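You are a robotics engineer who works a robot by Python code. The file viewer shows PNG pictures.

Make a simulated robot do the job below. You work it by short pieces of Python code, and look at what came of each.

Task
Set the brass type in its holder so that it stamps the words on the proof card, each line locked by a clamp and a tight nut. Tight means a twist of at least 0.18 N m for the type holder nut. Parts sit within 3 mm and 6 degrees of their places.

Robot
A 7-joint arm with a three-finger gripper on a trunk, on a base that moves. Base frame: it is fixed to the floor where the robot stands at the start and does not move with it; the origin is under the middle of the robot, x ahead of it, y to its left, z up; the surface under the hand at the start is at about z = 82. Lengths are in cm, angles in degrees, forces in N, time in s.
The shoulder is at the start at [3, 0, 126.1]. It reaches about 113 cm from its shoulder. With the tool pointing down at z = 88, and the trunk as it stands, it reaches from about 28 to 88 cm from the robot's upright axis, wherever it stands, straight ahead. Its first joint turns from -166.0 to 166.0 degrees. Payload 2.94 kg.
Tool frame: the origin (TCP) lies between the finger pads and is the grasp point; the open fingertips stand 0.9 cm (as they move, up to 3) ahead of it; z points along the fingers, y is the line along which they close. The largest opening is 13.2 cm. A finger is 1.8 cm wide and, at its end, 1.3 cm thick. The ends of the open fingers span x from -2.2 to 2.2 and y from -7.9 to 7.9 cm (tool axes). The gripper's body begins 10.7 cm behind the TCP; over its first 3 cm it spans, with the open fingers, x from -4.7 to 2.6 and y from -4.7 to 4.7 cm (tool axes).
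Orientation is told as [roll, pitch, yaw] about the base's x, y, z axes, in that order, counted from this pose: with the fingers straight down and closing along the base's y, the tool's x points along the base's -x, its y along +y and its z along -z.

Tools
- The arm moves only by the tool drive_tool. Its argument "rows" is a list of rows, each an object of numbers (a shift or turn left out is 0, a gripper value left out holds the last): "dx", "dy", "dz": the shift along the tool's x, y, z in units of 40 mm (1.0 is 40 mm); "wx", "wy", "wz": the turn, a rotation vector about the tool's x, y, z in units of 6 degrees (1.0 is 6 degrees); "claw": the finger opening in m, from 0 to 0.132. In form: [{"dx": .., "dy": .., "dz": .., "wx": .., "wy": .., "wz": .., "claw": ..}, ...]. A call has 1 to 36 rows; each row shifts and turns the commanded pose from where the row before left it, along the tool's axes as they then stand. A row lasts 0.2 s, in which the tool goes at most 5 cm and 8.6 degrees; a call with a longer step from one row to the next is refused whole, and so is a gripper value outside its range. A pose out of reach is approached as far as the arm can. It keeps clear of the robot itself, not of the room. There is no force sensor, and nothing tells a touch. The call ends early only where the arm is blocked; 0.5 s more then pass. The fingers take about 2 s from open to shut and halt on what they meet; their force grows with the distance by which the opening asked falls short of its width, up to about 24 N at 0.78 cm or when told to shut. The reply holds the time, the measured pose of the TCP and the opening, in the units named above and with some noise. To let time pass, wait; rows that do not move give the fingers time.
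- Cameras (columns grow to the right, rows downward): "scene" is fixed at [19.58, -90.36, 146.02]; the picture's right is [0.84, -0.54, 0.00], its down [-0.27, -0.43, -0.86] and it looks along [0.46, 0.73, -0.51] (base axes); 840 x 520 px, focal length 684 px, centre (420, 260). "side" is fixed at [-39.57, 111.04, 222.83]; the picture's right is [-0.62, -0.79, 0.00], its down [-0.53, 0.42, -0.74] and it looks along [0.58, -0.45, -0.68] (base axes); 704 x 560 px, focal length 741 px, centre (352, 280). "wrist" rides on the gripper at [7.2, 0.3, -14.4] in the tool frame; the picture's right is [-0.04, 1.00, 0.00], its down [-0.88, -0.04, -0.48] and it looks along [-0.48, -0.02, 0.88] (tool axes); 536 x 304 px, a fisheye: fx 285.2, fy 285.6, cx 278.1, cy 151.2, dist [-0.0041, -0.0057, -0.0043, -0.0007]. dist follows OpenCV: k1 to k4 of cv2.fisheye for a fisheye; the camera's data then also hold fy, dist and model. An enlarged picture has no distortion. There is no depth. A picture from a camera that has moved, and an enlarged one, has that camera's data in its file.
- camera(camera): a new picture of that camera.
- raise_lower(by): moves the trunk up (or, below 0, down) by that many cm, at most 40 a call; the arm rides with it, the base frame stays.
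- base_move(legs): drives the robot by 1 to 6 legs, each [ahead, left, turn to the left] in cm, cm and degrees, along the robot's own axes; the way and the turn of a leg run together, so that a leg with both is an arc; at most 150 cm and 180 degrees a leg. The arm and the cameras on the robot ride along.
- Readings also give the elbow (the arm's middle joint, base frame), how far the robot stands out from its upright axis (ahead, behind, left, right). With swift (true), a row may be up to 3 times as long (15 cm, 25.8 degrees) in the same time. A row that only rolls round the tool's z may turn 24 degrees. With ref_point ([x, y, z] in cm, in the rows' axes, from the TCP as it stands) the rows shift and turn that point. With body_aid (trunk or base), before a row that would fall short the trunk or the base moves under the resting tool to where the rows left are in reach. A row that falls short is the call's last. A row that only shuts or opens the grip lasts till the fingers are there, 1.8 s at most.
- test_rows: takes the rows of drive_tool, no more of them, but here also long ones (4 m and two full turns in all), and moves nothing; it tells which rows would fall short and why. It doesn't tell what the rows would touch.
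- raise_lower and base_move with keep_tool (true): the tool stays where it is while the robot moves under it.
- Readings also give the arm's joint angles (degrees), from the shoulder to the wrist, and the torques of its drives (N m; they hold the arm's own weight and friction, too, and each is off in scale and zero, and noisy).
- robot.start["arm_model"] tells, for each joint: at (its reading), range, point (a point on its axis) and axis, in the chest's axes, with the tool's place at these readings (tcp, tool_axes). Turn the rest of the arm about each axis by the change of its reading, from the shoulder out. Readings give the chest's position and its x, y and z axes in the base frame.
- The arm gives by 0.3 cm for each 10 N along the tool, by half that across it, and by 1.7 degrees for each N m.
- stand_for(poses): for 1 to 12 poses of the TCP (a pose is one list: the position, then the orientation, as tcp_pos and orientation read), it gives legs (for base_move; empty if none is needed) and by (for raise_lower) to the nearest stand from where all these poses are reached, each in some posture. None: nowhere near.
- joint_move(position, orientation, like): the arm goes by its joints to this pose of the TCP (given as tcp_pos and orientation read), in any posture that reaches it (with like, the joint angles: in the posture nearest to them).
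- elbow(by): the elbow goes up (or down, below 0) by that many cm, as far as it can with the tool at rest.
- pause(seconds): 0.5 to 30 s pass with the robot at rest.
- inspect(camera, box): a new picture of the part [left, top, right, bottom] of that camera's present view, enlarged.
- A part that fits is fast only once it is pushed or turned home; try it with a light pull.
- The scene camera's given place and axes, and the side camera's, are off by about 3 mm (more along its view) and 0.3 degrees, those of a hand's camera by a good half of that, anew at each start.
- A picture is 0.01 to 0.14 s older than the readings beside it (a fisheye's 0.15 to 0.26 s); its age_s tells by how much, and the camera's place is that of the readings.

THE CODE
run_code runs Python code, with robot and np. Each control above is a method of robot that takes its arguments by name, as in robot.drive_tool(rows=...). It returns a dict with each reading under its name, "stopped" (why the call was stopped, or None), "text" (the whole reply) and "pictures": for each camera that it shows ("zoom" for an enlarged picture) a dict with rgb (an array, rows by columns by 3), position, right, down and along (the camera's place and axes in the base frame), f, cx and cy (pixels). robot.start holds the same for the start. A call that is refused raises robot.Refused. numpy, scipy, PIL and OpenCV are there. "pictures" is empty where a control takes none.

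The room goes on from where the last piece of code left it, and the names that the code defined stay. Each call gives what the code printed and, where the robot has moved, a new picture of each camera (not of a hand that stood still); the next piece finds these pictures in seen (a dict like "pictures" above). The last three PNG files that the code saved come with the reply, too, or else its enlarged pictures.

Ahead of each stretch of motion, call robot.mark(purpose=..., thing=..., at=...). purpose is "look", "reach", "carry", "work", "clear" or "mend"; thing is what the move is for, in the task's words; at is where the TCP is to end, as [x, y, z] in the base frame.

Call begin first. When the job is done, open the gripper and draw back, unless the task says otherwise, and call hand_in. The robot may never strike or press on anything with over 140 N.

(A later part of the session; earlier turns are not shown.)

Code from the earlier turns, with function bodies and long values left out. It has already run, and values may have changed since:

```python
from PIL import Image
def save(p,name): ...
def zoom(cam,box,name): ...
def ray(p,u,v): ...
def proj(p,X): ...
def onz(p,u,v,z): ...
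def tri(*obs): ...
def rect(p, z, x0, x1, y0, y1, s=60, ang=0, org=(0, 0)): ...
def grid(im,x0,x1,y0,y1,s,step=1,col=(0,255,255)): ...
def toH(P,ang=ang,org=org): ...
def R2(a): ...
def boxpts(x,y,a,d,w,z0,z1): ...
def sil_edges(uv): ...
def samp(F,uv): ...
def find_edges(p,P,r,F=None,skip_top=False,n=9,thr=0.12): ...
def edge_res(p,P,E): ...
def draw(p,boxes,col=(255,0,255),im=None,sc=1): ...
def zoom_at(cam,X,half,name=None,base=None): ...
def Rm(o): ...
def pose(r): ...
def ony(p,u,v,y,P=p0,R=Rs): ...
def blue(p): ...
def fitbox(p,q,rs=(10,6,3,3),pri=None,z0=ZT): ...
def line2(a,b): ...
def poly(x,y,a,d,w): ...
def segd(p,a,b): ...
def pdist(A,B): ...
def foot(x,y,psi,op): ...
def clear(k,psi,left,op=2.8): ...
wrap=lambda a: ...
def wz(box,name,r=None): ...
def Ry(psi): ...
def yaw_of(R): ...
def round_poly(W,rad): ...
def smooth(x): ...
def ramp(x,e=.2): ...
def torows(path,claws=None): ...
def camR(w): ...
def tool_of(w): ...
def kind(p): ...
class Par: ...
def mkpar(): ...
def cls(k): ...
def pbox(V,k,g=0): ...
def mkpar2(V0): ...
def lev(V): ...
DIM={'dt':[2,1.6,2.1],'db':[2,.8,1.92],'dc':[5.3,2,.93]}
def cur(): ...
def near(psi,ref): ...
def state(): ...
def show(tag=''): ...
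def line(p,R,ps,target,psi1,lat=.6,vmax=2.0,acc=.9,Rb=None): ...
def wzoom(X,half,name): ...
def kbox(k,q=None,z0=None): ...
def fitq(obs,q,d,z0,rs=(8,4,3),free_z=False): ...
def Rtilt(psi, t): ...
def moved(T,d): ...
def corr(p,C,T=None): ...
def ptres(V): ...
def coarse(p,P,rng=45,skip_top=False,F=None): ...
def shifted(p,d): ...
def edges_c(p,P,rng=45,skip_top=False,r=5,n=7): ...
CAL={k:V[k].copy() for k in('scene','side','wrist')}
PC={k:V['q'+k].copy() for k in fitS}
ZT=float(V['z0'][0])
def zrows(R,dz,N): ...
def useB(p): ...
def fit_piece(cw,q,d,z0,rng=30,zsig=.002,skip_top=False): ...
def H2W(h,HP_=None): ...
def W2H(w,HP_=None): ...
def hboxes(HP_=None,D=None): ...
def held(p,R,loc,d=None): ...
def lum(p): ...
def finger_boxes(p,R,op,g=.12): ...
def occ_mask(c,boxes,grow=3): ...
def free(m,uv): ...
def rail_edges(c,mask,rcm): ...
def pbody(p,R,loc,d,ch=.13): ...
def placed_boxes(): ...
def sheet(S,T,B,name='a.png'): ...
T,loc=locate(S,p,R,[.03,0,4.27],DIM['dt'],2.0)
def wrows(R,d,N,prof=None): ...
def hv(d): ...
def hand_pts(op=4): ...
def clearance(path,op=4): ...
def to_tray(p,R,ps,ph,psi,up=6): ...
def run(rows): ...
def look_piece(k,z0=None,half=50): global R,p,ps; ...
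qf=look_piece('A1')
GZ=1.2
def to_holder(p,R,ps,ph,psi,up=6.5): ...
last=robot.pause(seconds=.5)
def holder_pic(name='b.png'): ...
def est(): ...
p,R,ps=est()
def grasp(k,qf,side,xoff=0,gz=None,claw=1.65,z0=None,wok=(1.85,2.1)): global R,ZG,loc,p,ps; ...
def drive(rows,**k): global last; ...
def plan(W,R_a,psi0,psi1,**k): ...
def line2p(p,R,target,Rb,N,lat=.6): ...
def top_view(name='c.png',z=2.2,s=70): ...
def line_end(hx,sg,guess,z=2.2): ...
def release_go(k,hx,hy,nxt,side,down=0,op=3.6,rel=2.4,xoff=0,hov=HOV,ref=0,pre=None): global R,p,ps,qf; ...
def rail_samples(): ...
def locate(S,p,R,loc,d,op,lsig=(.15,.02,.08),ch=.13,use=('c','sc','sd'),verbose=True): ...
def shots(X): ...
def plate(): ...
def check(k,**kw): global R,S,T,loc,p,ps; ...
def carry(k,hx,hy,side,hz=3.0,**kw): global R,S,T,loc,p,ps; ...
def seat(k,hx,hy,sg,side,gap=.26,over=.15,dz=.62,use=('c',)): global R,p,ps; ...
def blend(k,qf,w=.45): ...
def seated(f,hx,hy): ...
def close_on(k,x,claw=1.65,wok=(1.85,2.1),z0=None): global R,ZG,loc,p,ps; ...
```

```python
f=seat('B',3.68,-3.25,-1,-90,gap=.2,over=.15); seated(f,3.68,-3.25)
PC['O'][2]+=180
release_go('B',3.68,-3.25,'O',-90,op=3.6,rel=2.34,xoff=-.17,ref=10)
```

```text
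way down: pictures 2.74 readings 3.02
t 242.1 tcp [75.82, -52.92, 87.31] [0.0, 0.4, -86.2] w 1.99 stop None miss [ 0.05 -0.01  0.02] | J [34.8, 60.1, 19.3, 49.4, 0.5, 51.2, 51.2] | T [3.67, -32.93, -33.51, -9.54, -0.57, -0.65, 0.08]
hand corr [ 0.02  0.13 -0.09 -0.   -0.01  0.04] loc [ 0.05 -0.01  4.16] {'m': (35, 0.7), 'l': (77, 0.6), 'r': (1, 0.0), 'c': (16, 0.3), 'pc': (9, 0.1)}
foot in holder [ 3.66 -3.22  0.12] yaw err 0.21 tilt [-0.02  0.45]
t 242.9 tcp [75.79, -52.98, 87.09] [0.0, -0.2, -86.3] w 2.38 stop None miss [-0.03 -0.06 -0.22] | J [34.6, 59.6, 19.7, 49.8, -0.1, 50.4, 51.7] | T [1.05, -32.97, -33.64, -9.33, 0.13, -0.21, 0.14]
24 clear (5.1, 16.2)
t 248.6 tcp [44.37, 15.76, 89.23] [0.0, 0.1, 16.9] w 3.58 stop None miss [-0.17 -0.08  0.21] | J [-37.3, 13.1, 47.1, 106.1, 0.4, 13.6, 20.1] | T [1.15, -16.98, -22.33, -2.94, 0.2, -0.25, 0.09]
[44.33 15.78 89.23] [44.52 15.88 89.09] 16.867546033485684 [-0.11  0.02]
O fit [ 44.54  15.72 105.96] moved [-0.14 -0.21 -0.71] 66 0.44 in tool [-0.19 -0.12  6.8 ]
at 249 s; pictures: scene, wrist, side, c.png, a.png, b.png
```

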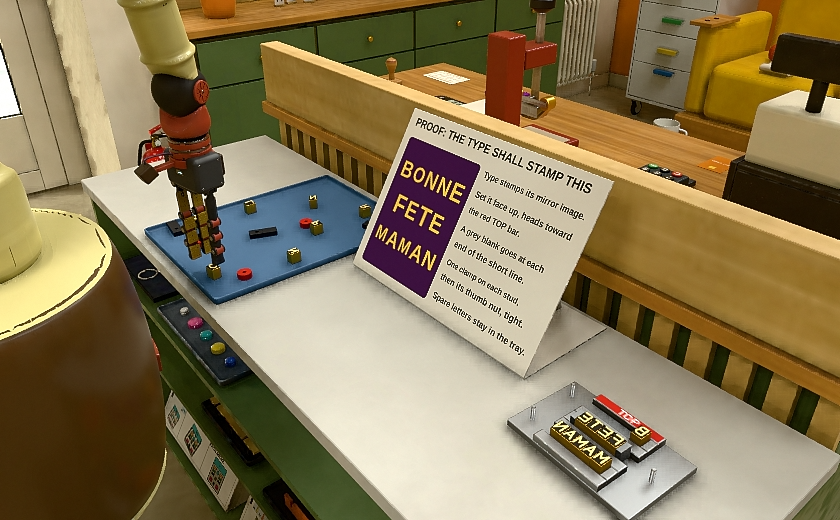

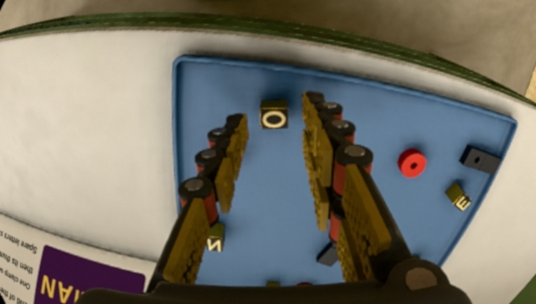

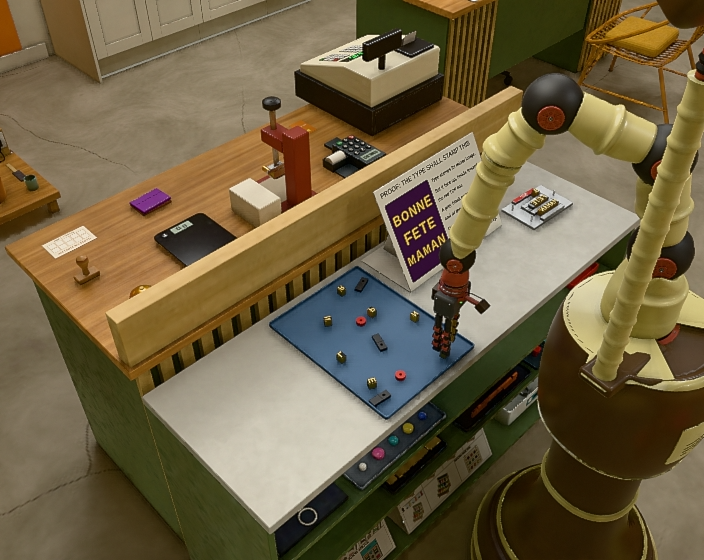

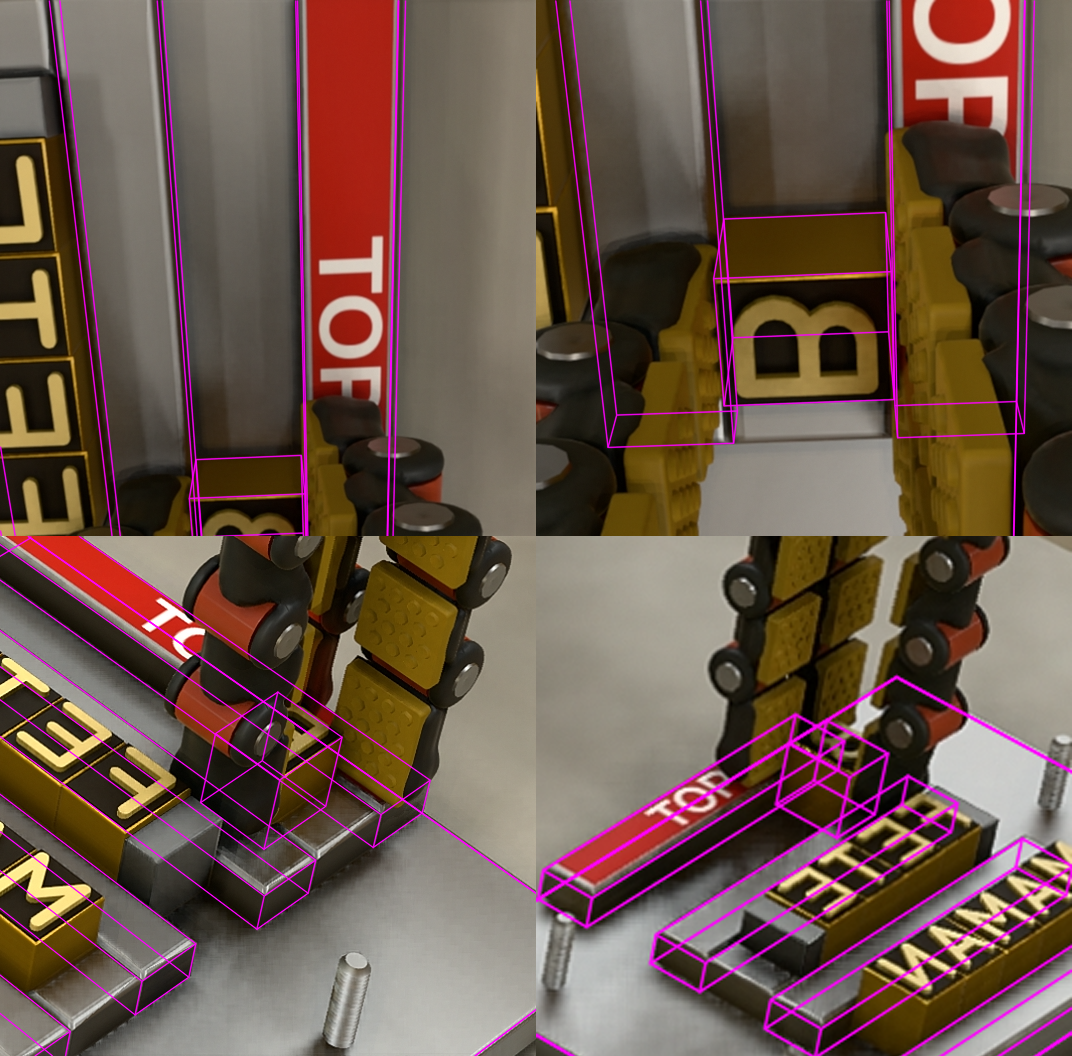

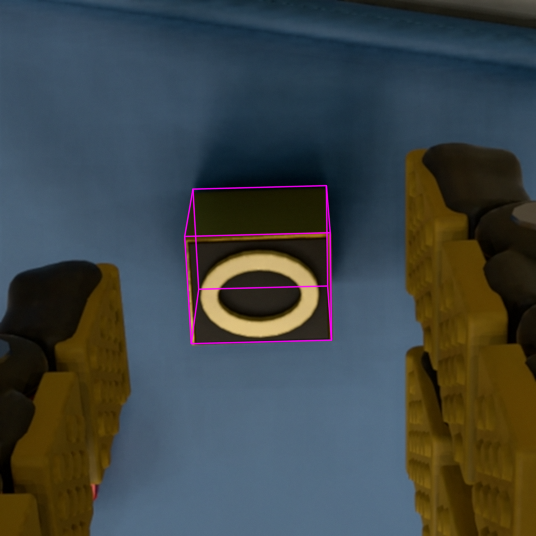

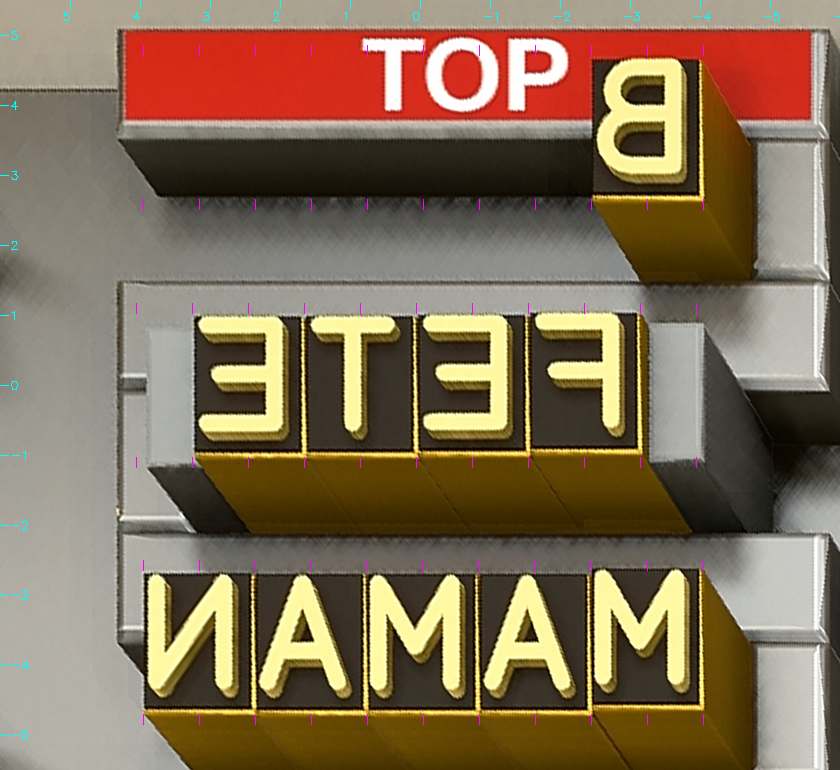

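```python
def grasp(k,qf,side,xoff=0,gz=None,claw=1.65,z0=None,wok=(1.85,2.1),xtol=.33):
    global p,R,ps,loc,ZG
    z0=ZT if z0 is None else z0; gz=GZ if gz is None else gz
    Rg=Ry(near(qf[2]+side,ps)); tgt=np.array([qf[0],qf[1],z0+gz+2.96])-xoff*Rg[:,0]
    drive(torows(line2p(p,R,tgt,Rg,5))+[{}]); p,R,ps=est(); print('at',p,'aim',tgt); za=p[2]
    PC[k]=qf[:3].copy(); q2=look_piece(k,z0); loc=R.T@(np.array([q2[0],q2[1],z0])-p)
    assert abs(loc[0]-xoff)<xtol and abs(loc[1])<.45 and abs(p[2]-tgt[2])<.3, 'not closing'
    drive([{'claw':claw/100}]); p,R,ps=est(); loc[1]=0; ZG=(za+p[2])/2; loc[2]=ZG-z0
    assert wok[0]<last['gripper_width']<wok[1], 'width'
    z=wzoom(p+R@[0,0,3],50,'t'); im=draw(corr(z,CAL,(p,R)),[pbody(p,R,loc,DIM[cls(k)])])
    Image.fromarray(np.hstack([np.array(Image.open('a.png')),im])).save('a.png')
grasp('O',blend('O',qf),-90,xoff=-.17)
f=carry('O',3.68,-1.65+.28,-90)
```

```text
t 249.9 tcp [44.33, 15.67, 86.69] [0.0, 0.2, 16.4] w 3.58 stop None miss [-0.16 -0.1   0.1 ] | J [-37.2, 16.3, 48.5, 103.9, 0.3, 11.3, 20.5] | T [-0.06, -18.35, -22.23, -2.74, 0.01, -0.25, 0.17]
at [44.39 15.71 86.63] aim [44.45 15.79 86.59]
O fit [ 44.39  15.9  106.37] moved [-0.22  0.07  0.4 ] 66 0.28 in tool [-0.08  0.19  4.2 ]
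t 251.8 tcp [44.58, 15.88, 86.5] [0.2, -0.1, 15.8] w 1.99 stop None miss [ 0.25  0.21 -0.19] | J [-37.1, 17.2, 47.2, 104.9, 0.9, 10.4, 20.3] | T [0.46, -18.64, -22.14, -2.37, -0.03, -0.29, 0.17]
23 clear (5.5, 16.2)
t 257.3 tcp [75.62, -50.84, 90.18] [0.0, -0.1, -86.1] w 1.99 stop None miss [-0.03 -0.06  0.11] | J [33.4, 54.7, 20.7, 54.1, -0.1, 50.2, 52.9] | T [1.47, -31.8, -33.78, -9.71, 0.26, -0.05, 0.05]
hand corr [ 0.09  0.06 -0.12 -0.03 -0.02  0.04] loc [-0.02 -0.01  4.04] {'m': (41, 0.8), 'l': (63, 0.8), 'r': (6, 0.4), 'c': (18, 0.5), 'pc': (10, 0.4), 'psc': (12, 2.3), 'psd': (6, 1.4)}
foot in holder [ 3.6  -1.36  3.12] yaw err 0.23 tilt [ 0.02 -0.1 ]
at 257 s; pictures: scene, wrist, side, a.png, b.png
```

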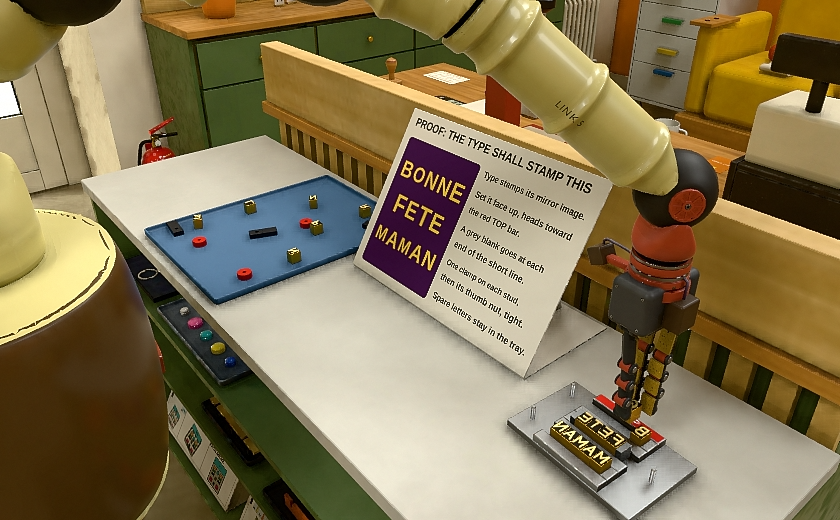

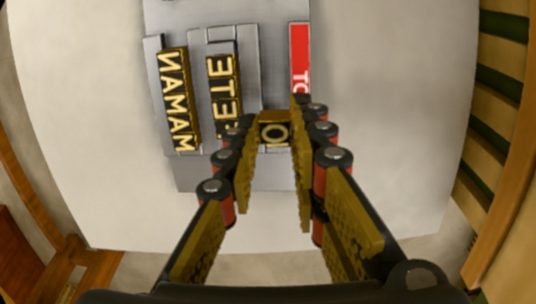

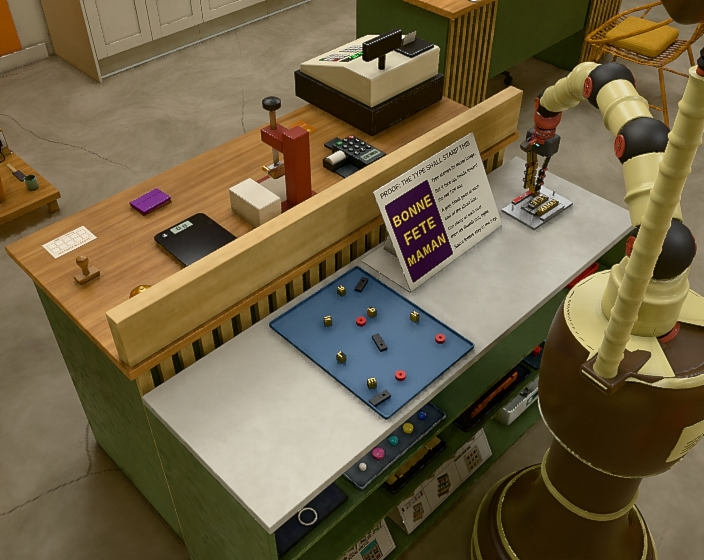

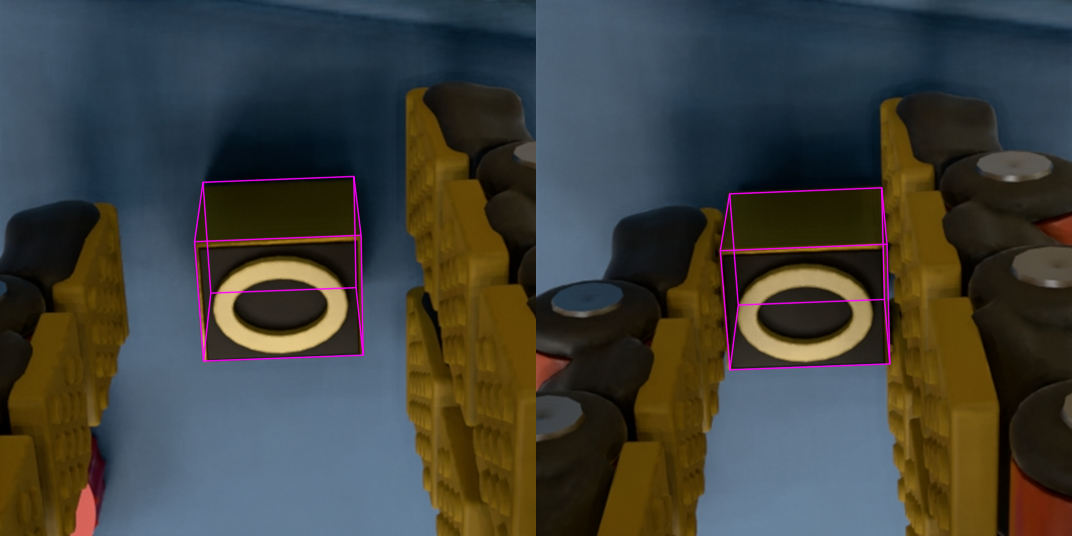

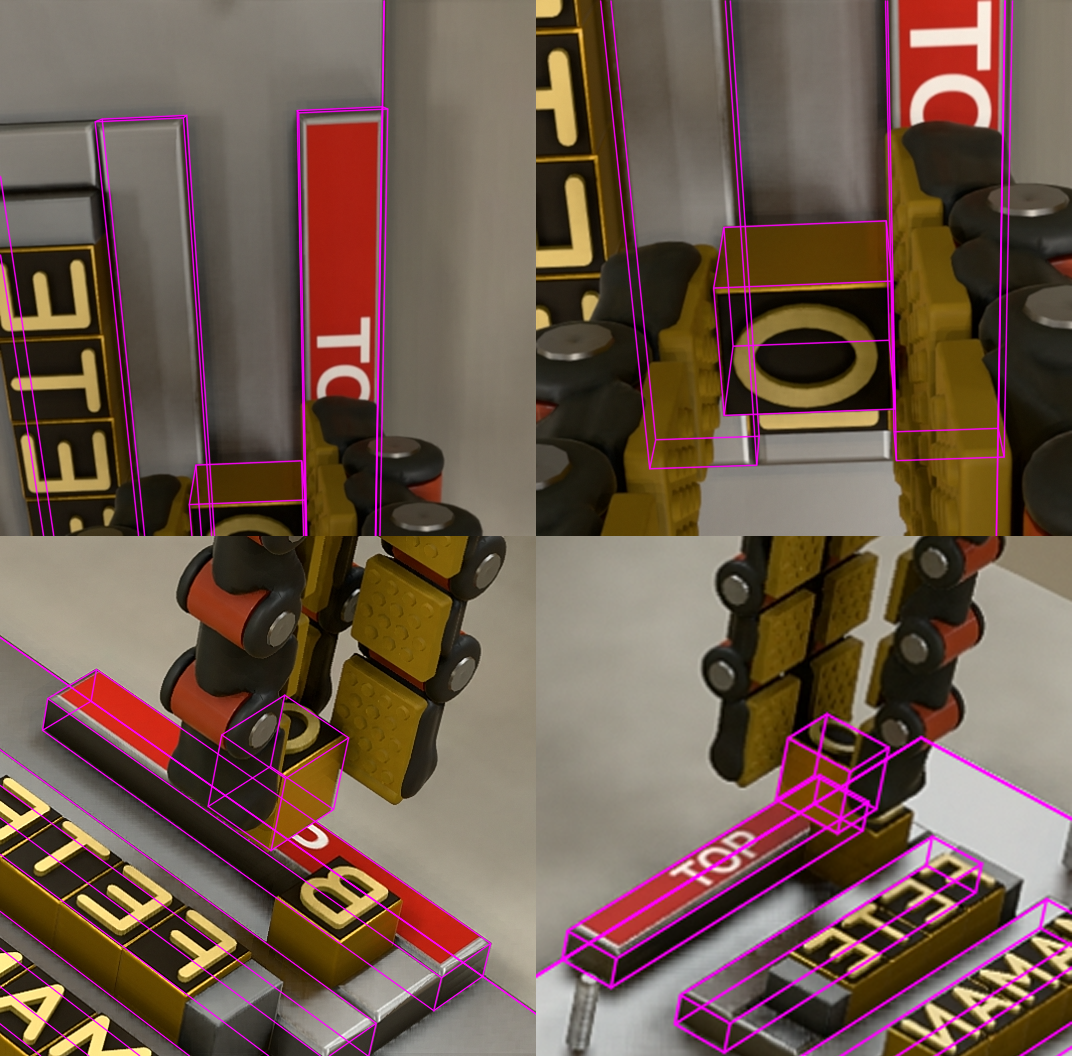

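```python
f=seat('O',3.68,-1.65,-1,-90,gap=.22,over=.15); seated(f,3.68,-1.65)
release_go('O',3.68,-1.65,'N2',-90,op=3.6,rel=2.34,xoff=-.2,ref=-80)
```

```text
way down: pictures 2.98 readings 3.03
t 259.4 tcp [75.75, -51.29, 87.35] [-0.2, 0.1, -86.4] w 1.99 stop None miss [ 0.02 -0.01  0.17] | J [33.6, 58.1, 20.5, 51.8, 0.1, 49.4, 52.6] | T [4.29, -32.13, -34.2, -9.88, -0.65, -0.65, 0.02]
hand corr [ 0.01  0.15 -0.13  0.   -0.01  0.01] loc [-0.02 -0.01  4.04] {'m': (35, 0.5), 'l': (61, 0.6), 'r': (5, 0.1), 'c': (11, 2.3)}
foot in holder [ 3.68 -1.64  0.2 ] yaw err 0.02 tilt [-0.08  0.13]
t 260.1 tcp [75.77, -51.32, 87.37] [-0.1, 0.4, -86.4] w 2.34 stop None miss [ 0.02 -0.03  0.02] | J [33.7, 58.3, 20.3, 51.6, 0.4, 49.8, 52.4] | T [4.56, -33.7, -34.04, -9.6, -1.09, -0.99, 0.07]
22 clear (2.5, 16.0)
t 265.5 tcp [58.64, 13.41, 88.89] [-0.1, 0.2, -82.2] w 3.55 stop None miss [-0.11 -0.08 -0.19] | J [-25.6, 23.8, 40.9, 92.1, 0.3, 23.0, 107.5] | T [0.29, -22.16, -25.62, -4.4, 0.07, -0.24, 0.17]
[58.62 13.47 88.89] [58.73 13.58 89.09] -82.15242030405196 [-0.05  0.12]
N2 fit [58.69 13.27  8.52] moved [-0.07 -0.1   0.67] 66 0.51 in tool [-0.22  0.05  6.46]
at 265 s; pictures: scene, wrist, side, c.png, a.png, b.png
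```

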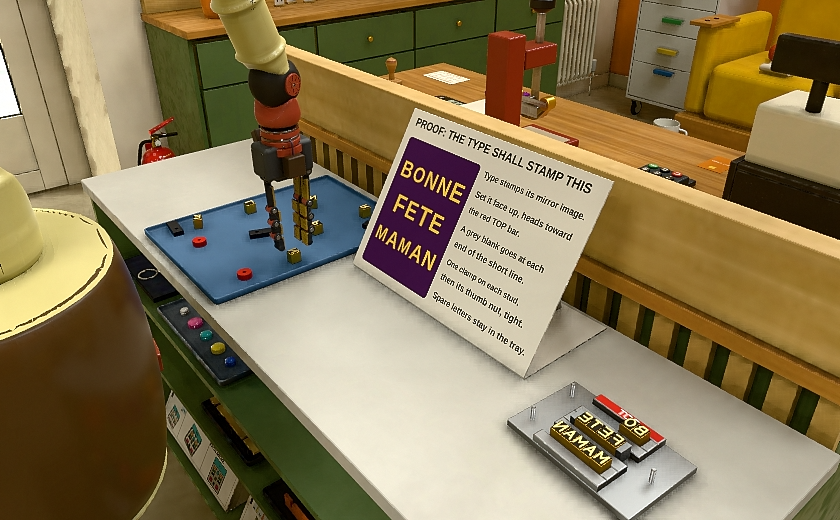

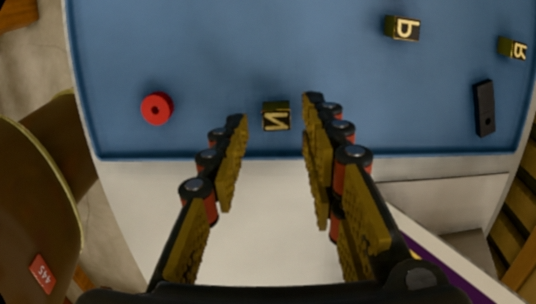

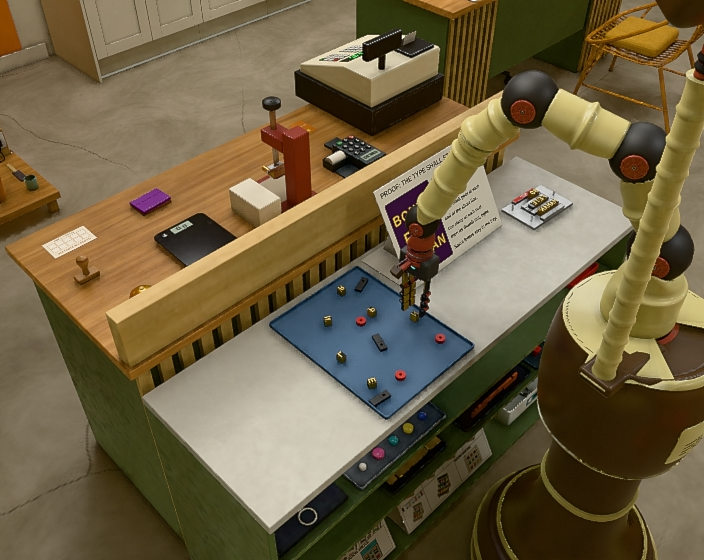

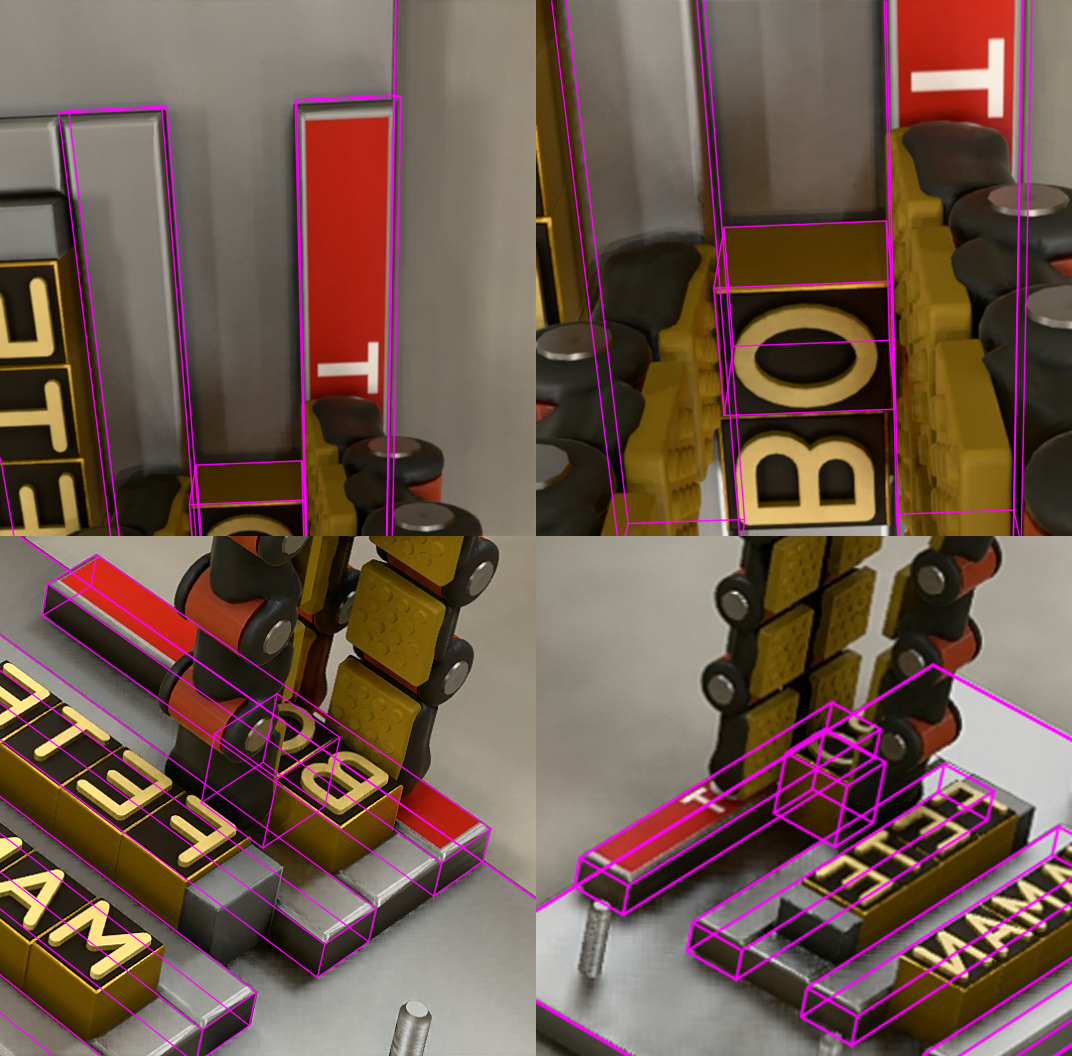

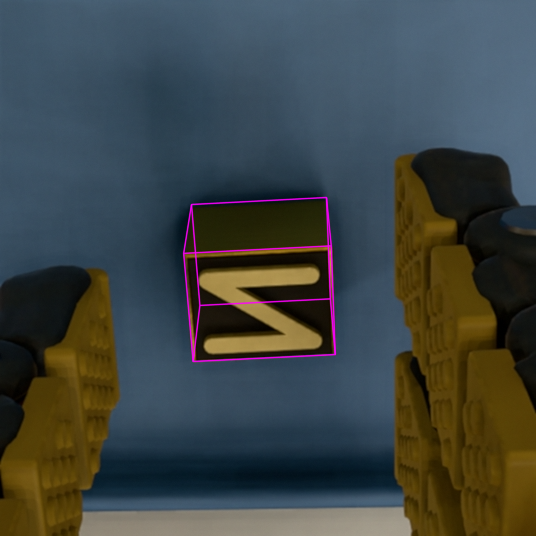

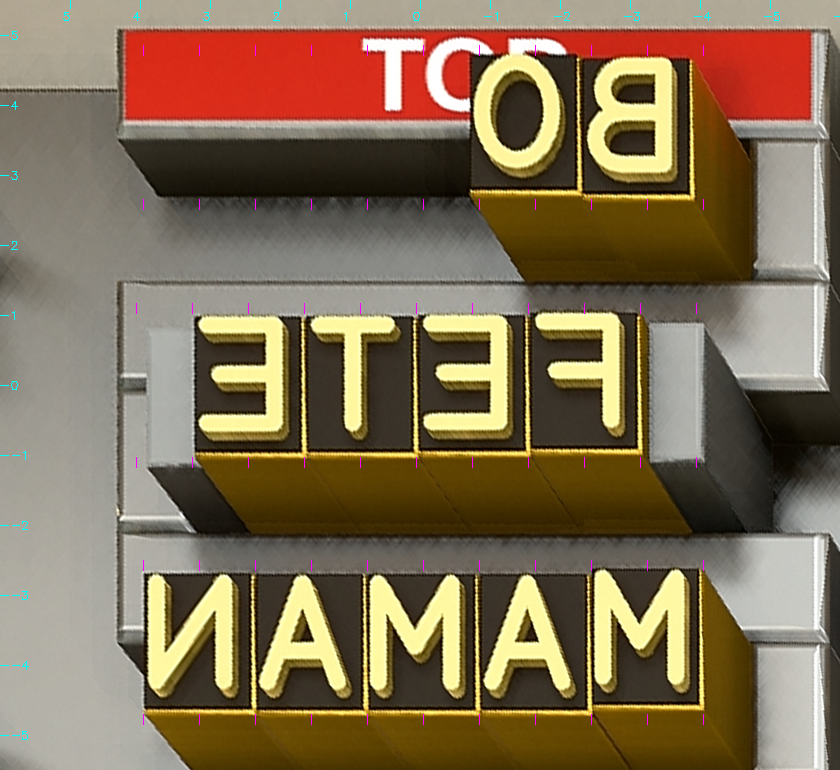

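```python
grasp('N2',blend('N2',qf),-90,xoff=-.24)
f=carry('N2',3.68,.33,-90)
```

```text
t 267.0 tcp [58.68, 13.57, 86.65] [-0.1, 0.0, -81.7] w 3.55 stop None miss [-0.04  0.06  0.06] | J [-25.7, 26.5, 41.5, 90.3, 0.2, 21.5, 107.1] | T [1.44, -22.44, -25.64, -4.2, 0.25, -0.4, 0.07]
at [58.71 13.57 86.63] aim [58.69 13.57 86.59]
N2 fit [58.64 13.34  7.78] moved [-0.09  0.01 -0.74] 60 0.56 in tool [-0.22 -0.1   4.2 ]
t 268.4 tcp [58.71, 13.58, 86.67] [0.0, 0.3, -81.7] w 1.99 stop None miss [0.03 0.01 0.02] | J [-25.6, 26.4, 41.6, 90.4, 0.8, 21.2, 106.6] | T [0.6, -20.94, -25.45, -4.22, -0.08, -0.41, 0.1]
21 clear (3.4, 16.1)
t 273.7 tcp [75.55, -48.98, 90.04] [0.1, -0.1, -86.1] w 1.99 stop None miss [ 0.02 -0.03 -0.12] | J [32.2, 52.6, 22.7, 55.6, 0.0, 48.7, 53.9] | T [0.99, -31.65, -34.31, -9.19, 0.33, -0.08, 0.09]
hand corr [ 0.16  0.02 -0.15 -0.02 -0.02  0.01] loc [-0.15  0.    4.13] {'m': (32, 0.6), 'l': (54, 0.4), 'r': (10, 0.4), 'c': (11, 0.7), 'pc': (9, 0.2), 'psc': (9, 1.5), 'psd': (4, 0.2)}
foot in holder [3.7  0.34 2.86] yaw err 0.21 tilt [ 0.1  -0.08]
at 274 s; pictures: scene, wrist, side, a.png, b.png
```

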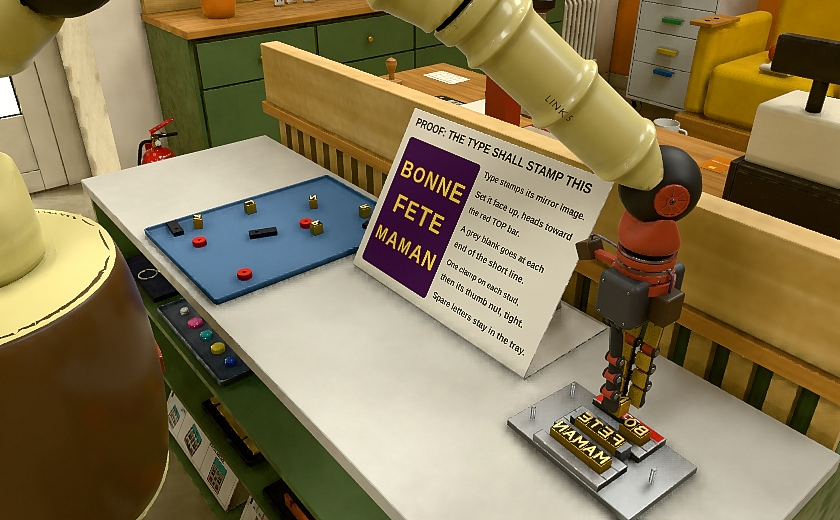

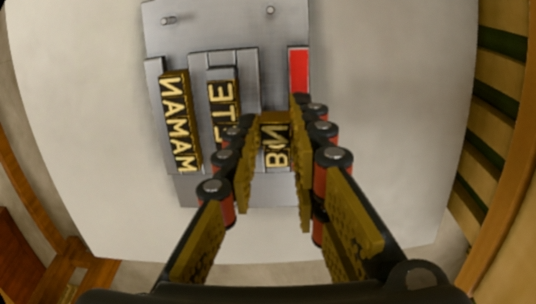

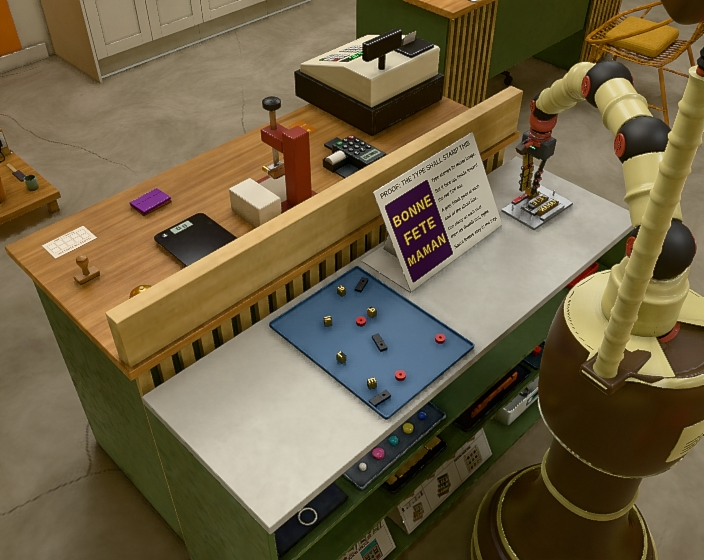

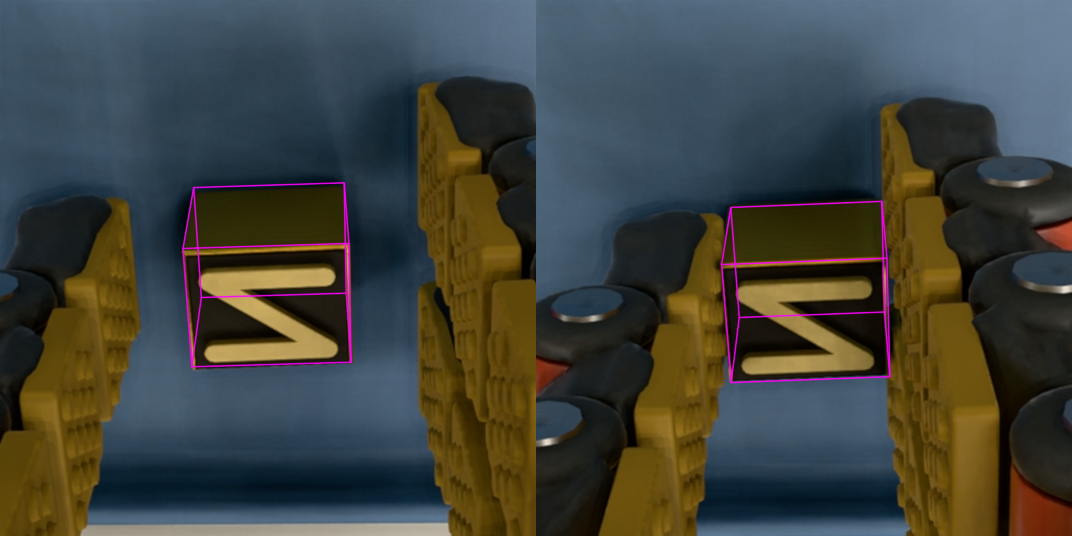

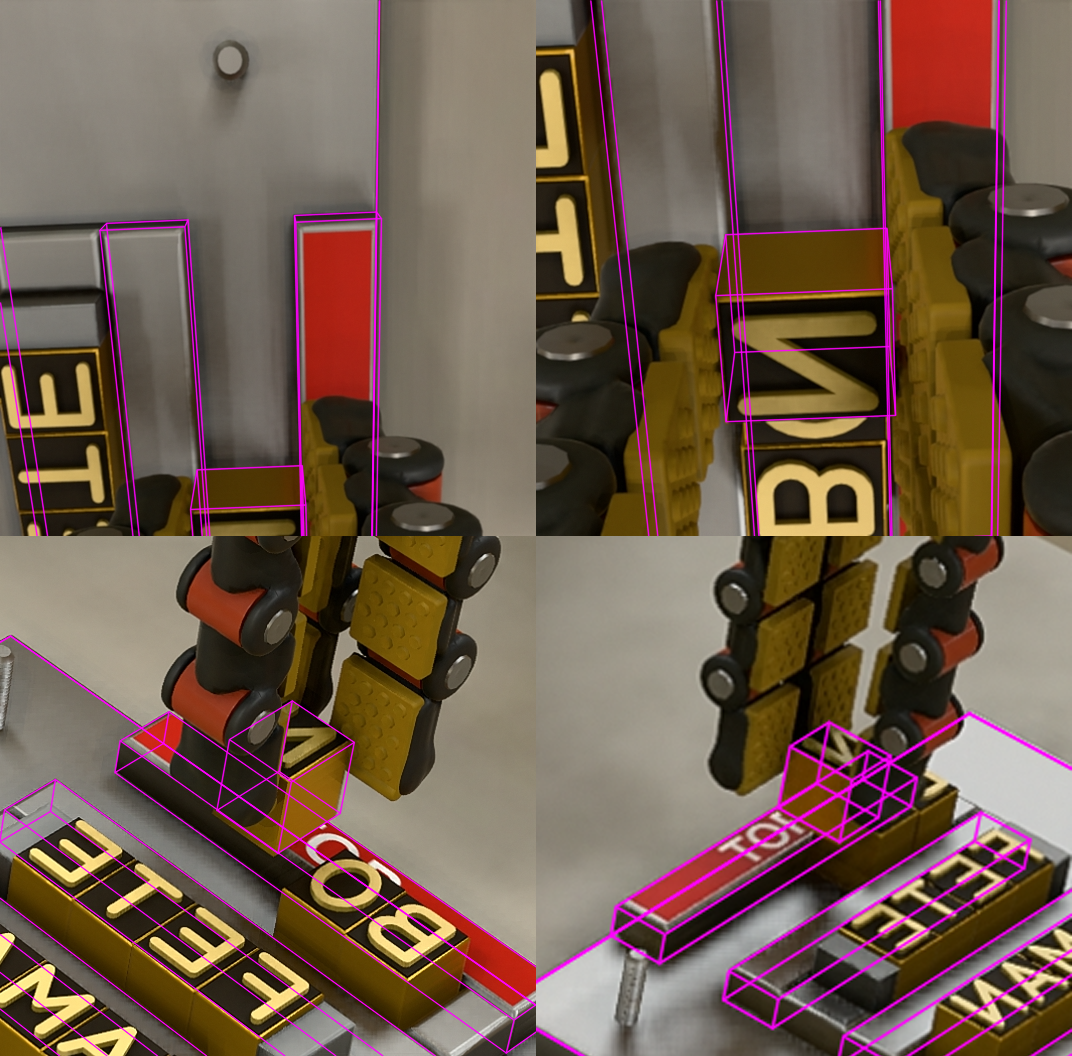

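```python
def route(a,b):
    """way points between a tray-side point a and a holder-side point b, clear of the card"""
    W=[]; z=max(a[2],b[2])+1; xat=lambda A,B,y: A[0]+(B[0]-A[0])*(y-A[1])/(B[1]-A[1])
    B=b
    w2=np.array([65,-34,z]); w1=np.array([60,4,z])
    need2=xat(w1 if xat(a,b,4)>61 else a,b,-34)>68
    if need2: B=w2
    if xat(a,B,4)>61: W.append(w1)
    if need2: W.append(w2)
    return W
def to_tray(p,R,ps,ph,psi,up=6):
    a,b=ph+[0,0,4],p+[0,0,up]; M=route(a,b)[::-1]
    return plan([p,b]+M+[a,ph],R,ps,psi,rad=[5]+[20]*len(M)+[5],s0=2.5,s1=2)
def to_holder(p,R,ps,ph,psi,up=6.5):
    a,b=p+[0,0,up],ph+[0,0,3.5]; M=route(a,b)
    return plan([p,a]+M+[b,ph],R,ps,psi,rad=[5]+[20]*len(M)+[5],s0=3,s1=2)
f=seat('N2',3.69,-.05,-1,-90,gap=.36,over=.13); seated(f,3.68,-.05)
release_go('N2',3.68,-.05,'N3',-90,op=3.6,rel=2.34,xoff=-.22,ref=-30)
```

```text
way down: pictures 2.72 readings 2.80
t 275.7 tcp [75.63, -49.34, 87.3] [0.1, -0.1, -86.1] w 1.99 stop None miss [0.05 0.16 0.01] | J [32.5, 55.7, 22.6, 53.6, 0.1, 47.8, 53.6] | T [0.85, -32.13, -31.66, -8.29, -0.22, -0.38, 0.13]
hand corr [ 0.09  0.03 -0.09 -0.   -0.01  0.01] loc [-0.15  0.    4.13] {'m': (29, 0.4), 'l': (51, 0.3), 'r': (9, 0.2), 'c': (9, 0.6)}
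foot in holder [ 3.7  -0.04  0.15] yaw err 0.20 tilt [ 0.1  -0.01]
t 276.6 tcp [75.65, -49.43, 87.18] [0.0, 0.0, -86.1] w 2.37 stop None miss [ 0.02 -0.09 -0.12] | J [32.6, 55.8, 22.5, 53.5, 0.1, 47.9, 53.5] | T [1.78, -32.77, -32.23, -8.36, 0.13, -0.25, 0.12]
26 clear (5.5, 10.6)
t 283.1 tcp [71.16, 32.47, 89.14] [0.1, -0.2, -24.8] w 3.54 stop None miss [-0.06  0.02  0.07] | J [-35.0, 48.2, 26.4, 60.6, -0.1, 44.3, 60.0] | T [0.86, -30.5, -32.64, -8.42, 0.34, -0.14, 0.14]
[71.11 32.55 89.2 ] [71.23 32.44 89.09] -24.822548703675054 [0.19 0.05]
N3 fit [71.37 32.36 64.82] moved [-0.06  0.01 -0.38] 66 0.55 in tool [-0.3  -0.08  6.77]
at 283 s; pictures: scene, wrist, side, c.png, a.png, b.png
```

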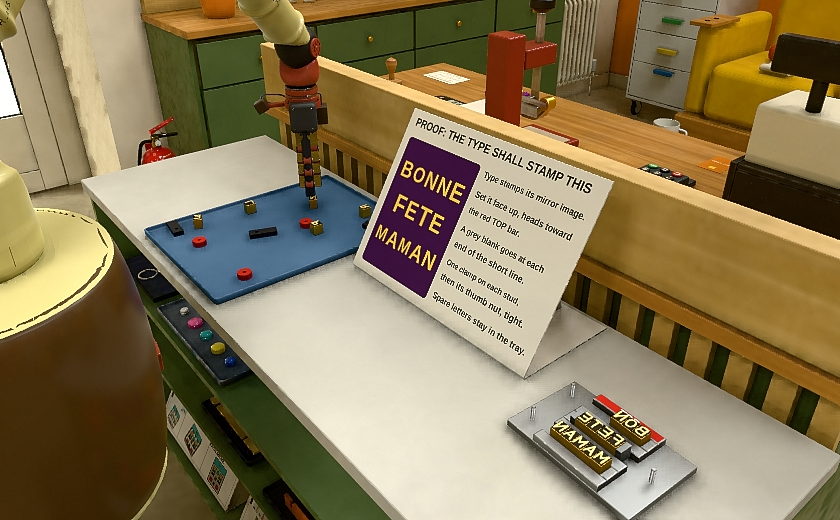

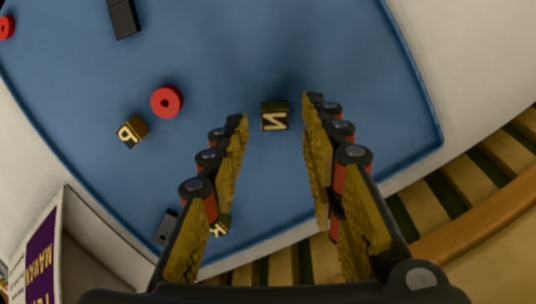

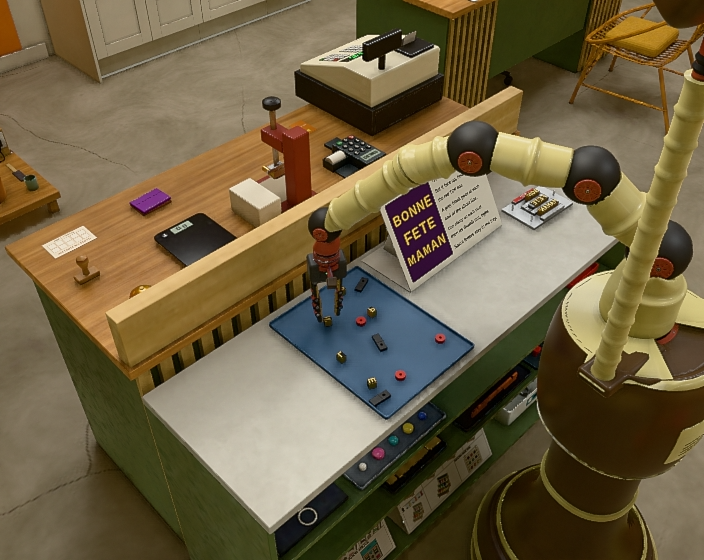

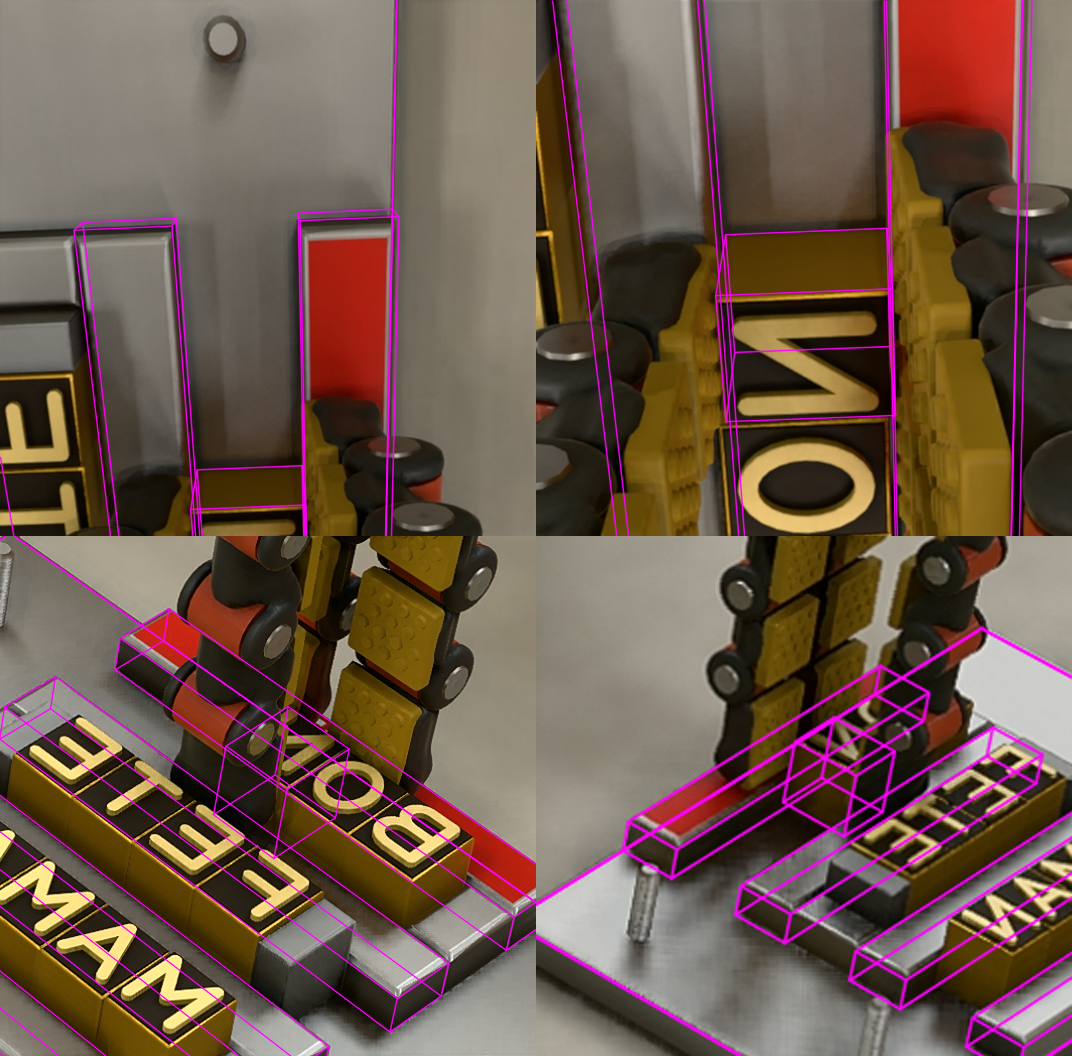

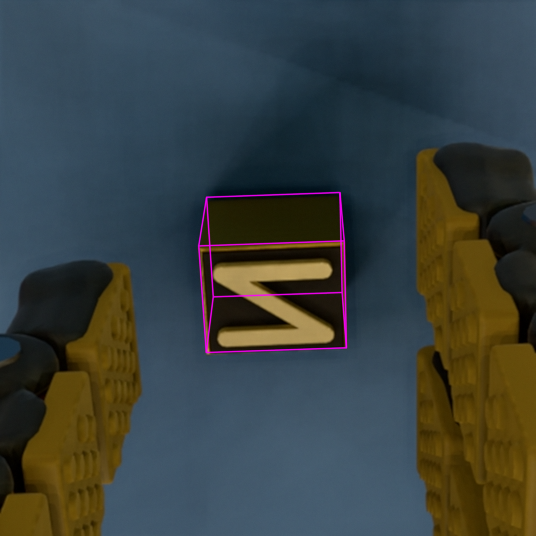

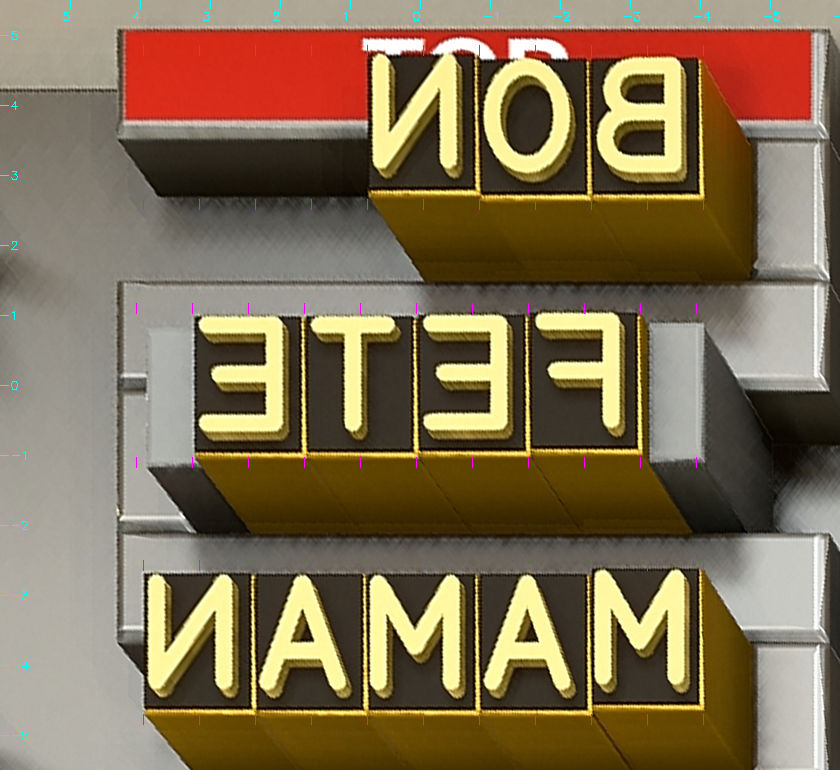

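```python
grasp('N3',blend('N3',qf),-90,xoff=-.2)
f=carry('N3',3.68,1.55+.26,-90)
```

```text
t 284.8 tcp [71.05, 32.31, 86.59] [0.0, -0.2, -24.8] w 3.54 stop None miss [-0.22 -0.05  0.06] | J [-34.9, 50.5, 26.8, 59.5, -0.1, 42.8, 59.9] | T [1.03, -31.68, -31.82, -8.79, 0.28, -0.24, 0.08]
at [71.1  32.35 86.58] aim [71.22 32.44 86.59]
N3 fit [71.24 32.43 65.35] moved [-0.16  0.08  0.53] 66 0.47 in tool [-0.08  0.12  4.16]
t 286.1 tcp [71.04, 32.32, 86.58] [0.0, -0.1, -24.9] w 1.99 stop None miss [-0.01  0.01 -0.01] | J [-34.9, 50.6, 26.7, 59.4, -0.1, 43.0, 59.9] | T [1.46, -31.12, -31.44, -8.33, 0.04, -0.12, 0.07]
26 clear (6.0, 10.8)
t 292.4 tcp [75.65, -47.55, 90.07] [0.0, 0.0, -86.2] w 1.99 stop None miss [ 0.22  0.08 -0.02] | J [31.4, 51.1, 24.1, 56.3, 0.2, 48.2, 54.7] | T [1.19, -31.7, -33.42, -9.42, 0.09, -0.21, 0.07]
hand corr [ 0.1   0.07 -0.1  -0.01 -0.01 -0.03] loc [-0.13 -0.01  4.12] {'m': (37, 0.4), 'l': (49, 0.4), 'r': (10, 0.1), 'c': (12, 0.5), 'pc': (9, 0.1), 'psc': (16, 0.3), 'psd': (9, 0.3)}
foot in holder [3.79 1.8  2.95] yaw err 0.13 tilt [0.03 0.06]
at 292 s; pictures: scene, wrist, side, a.png, b.png
```

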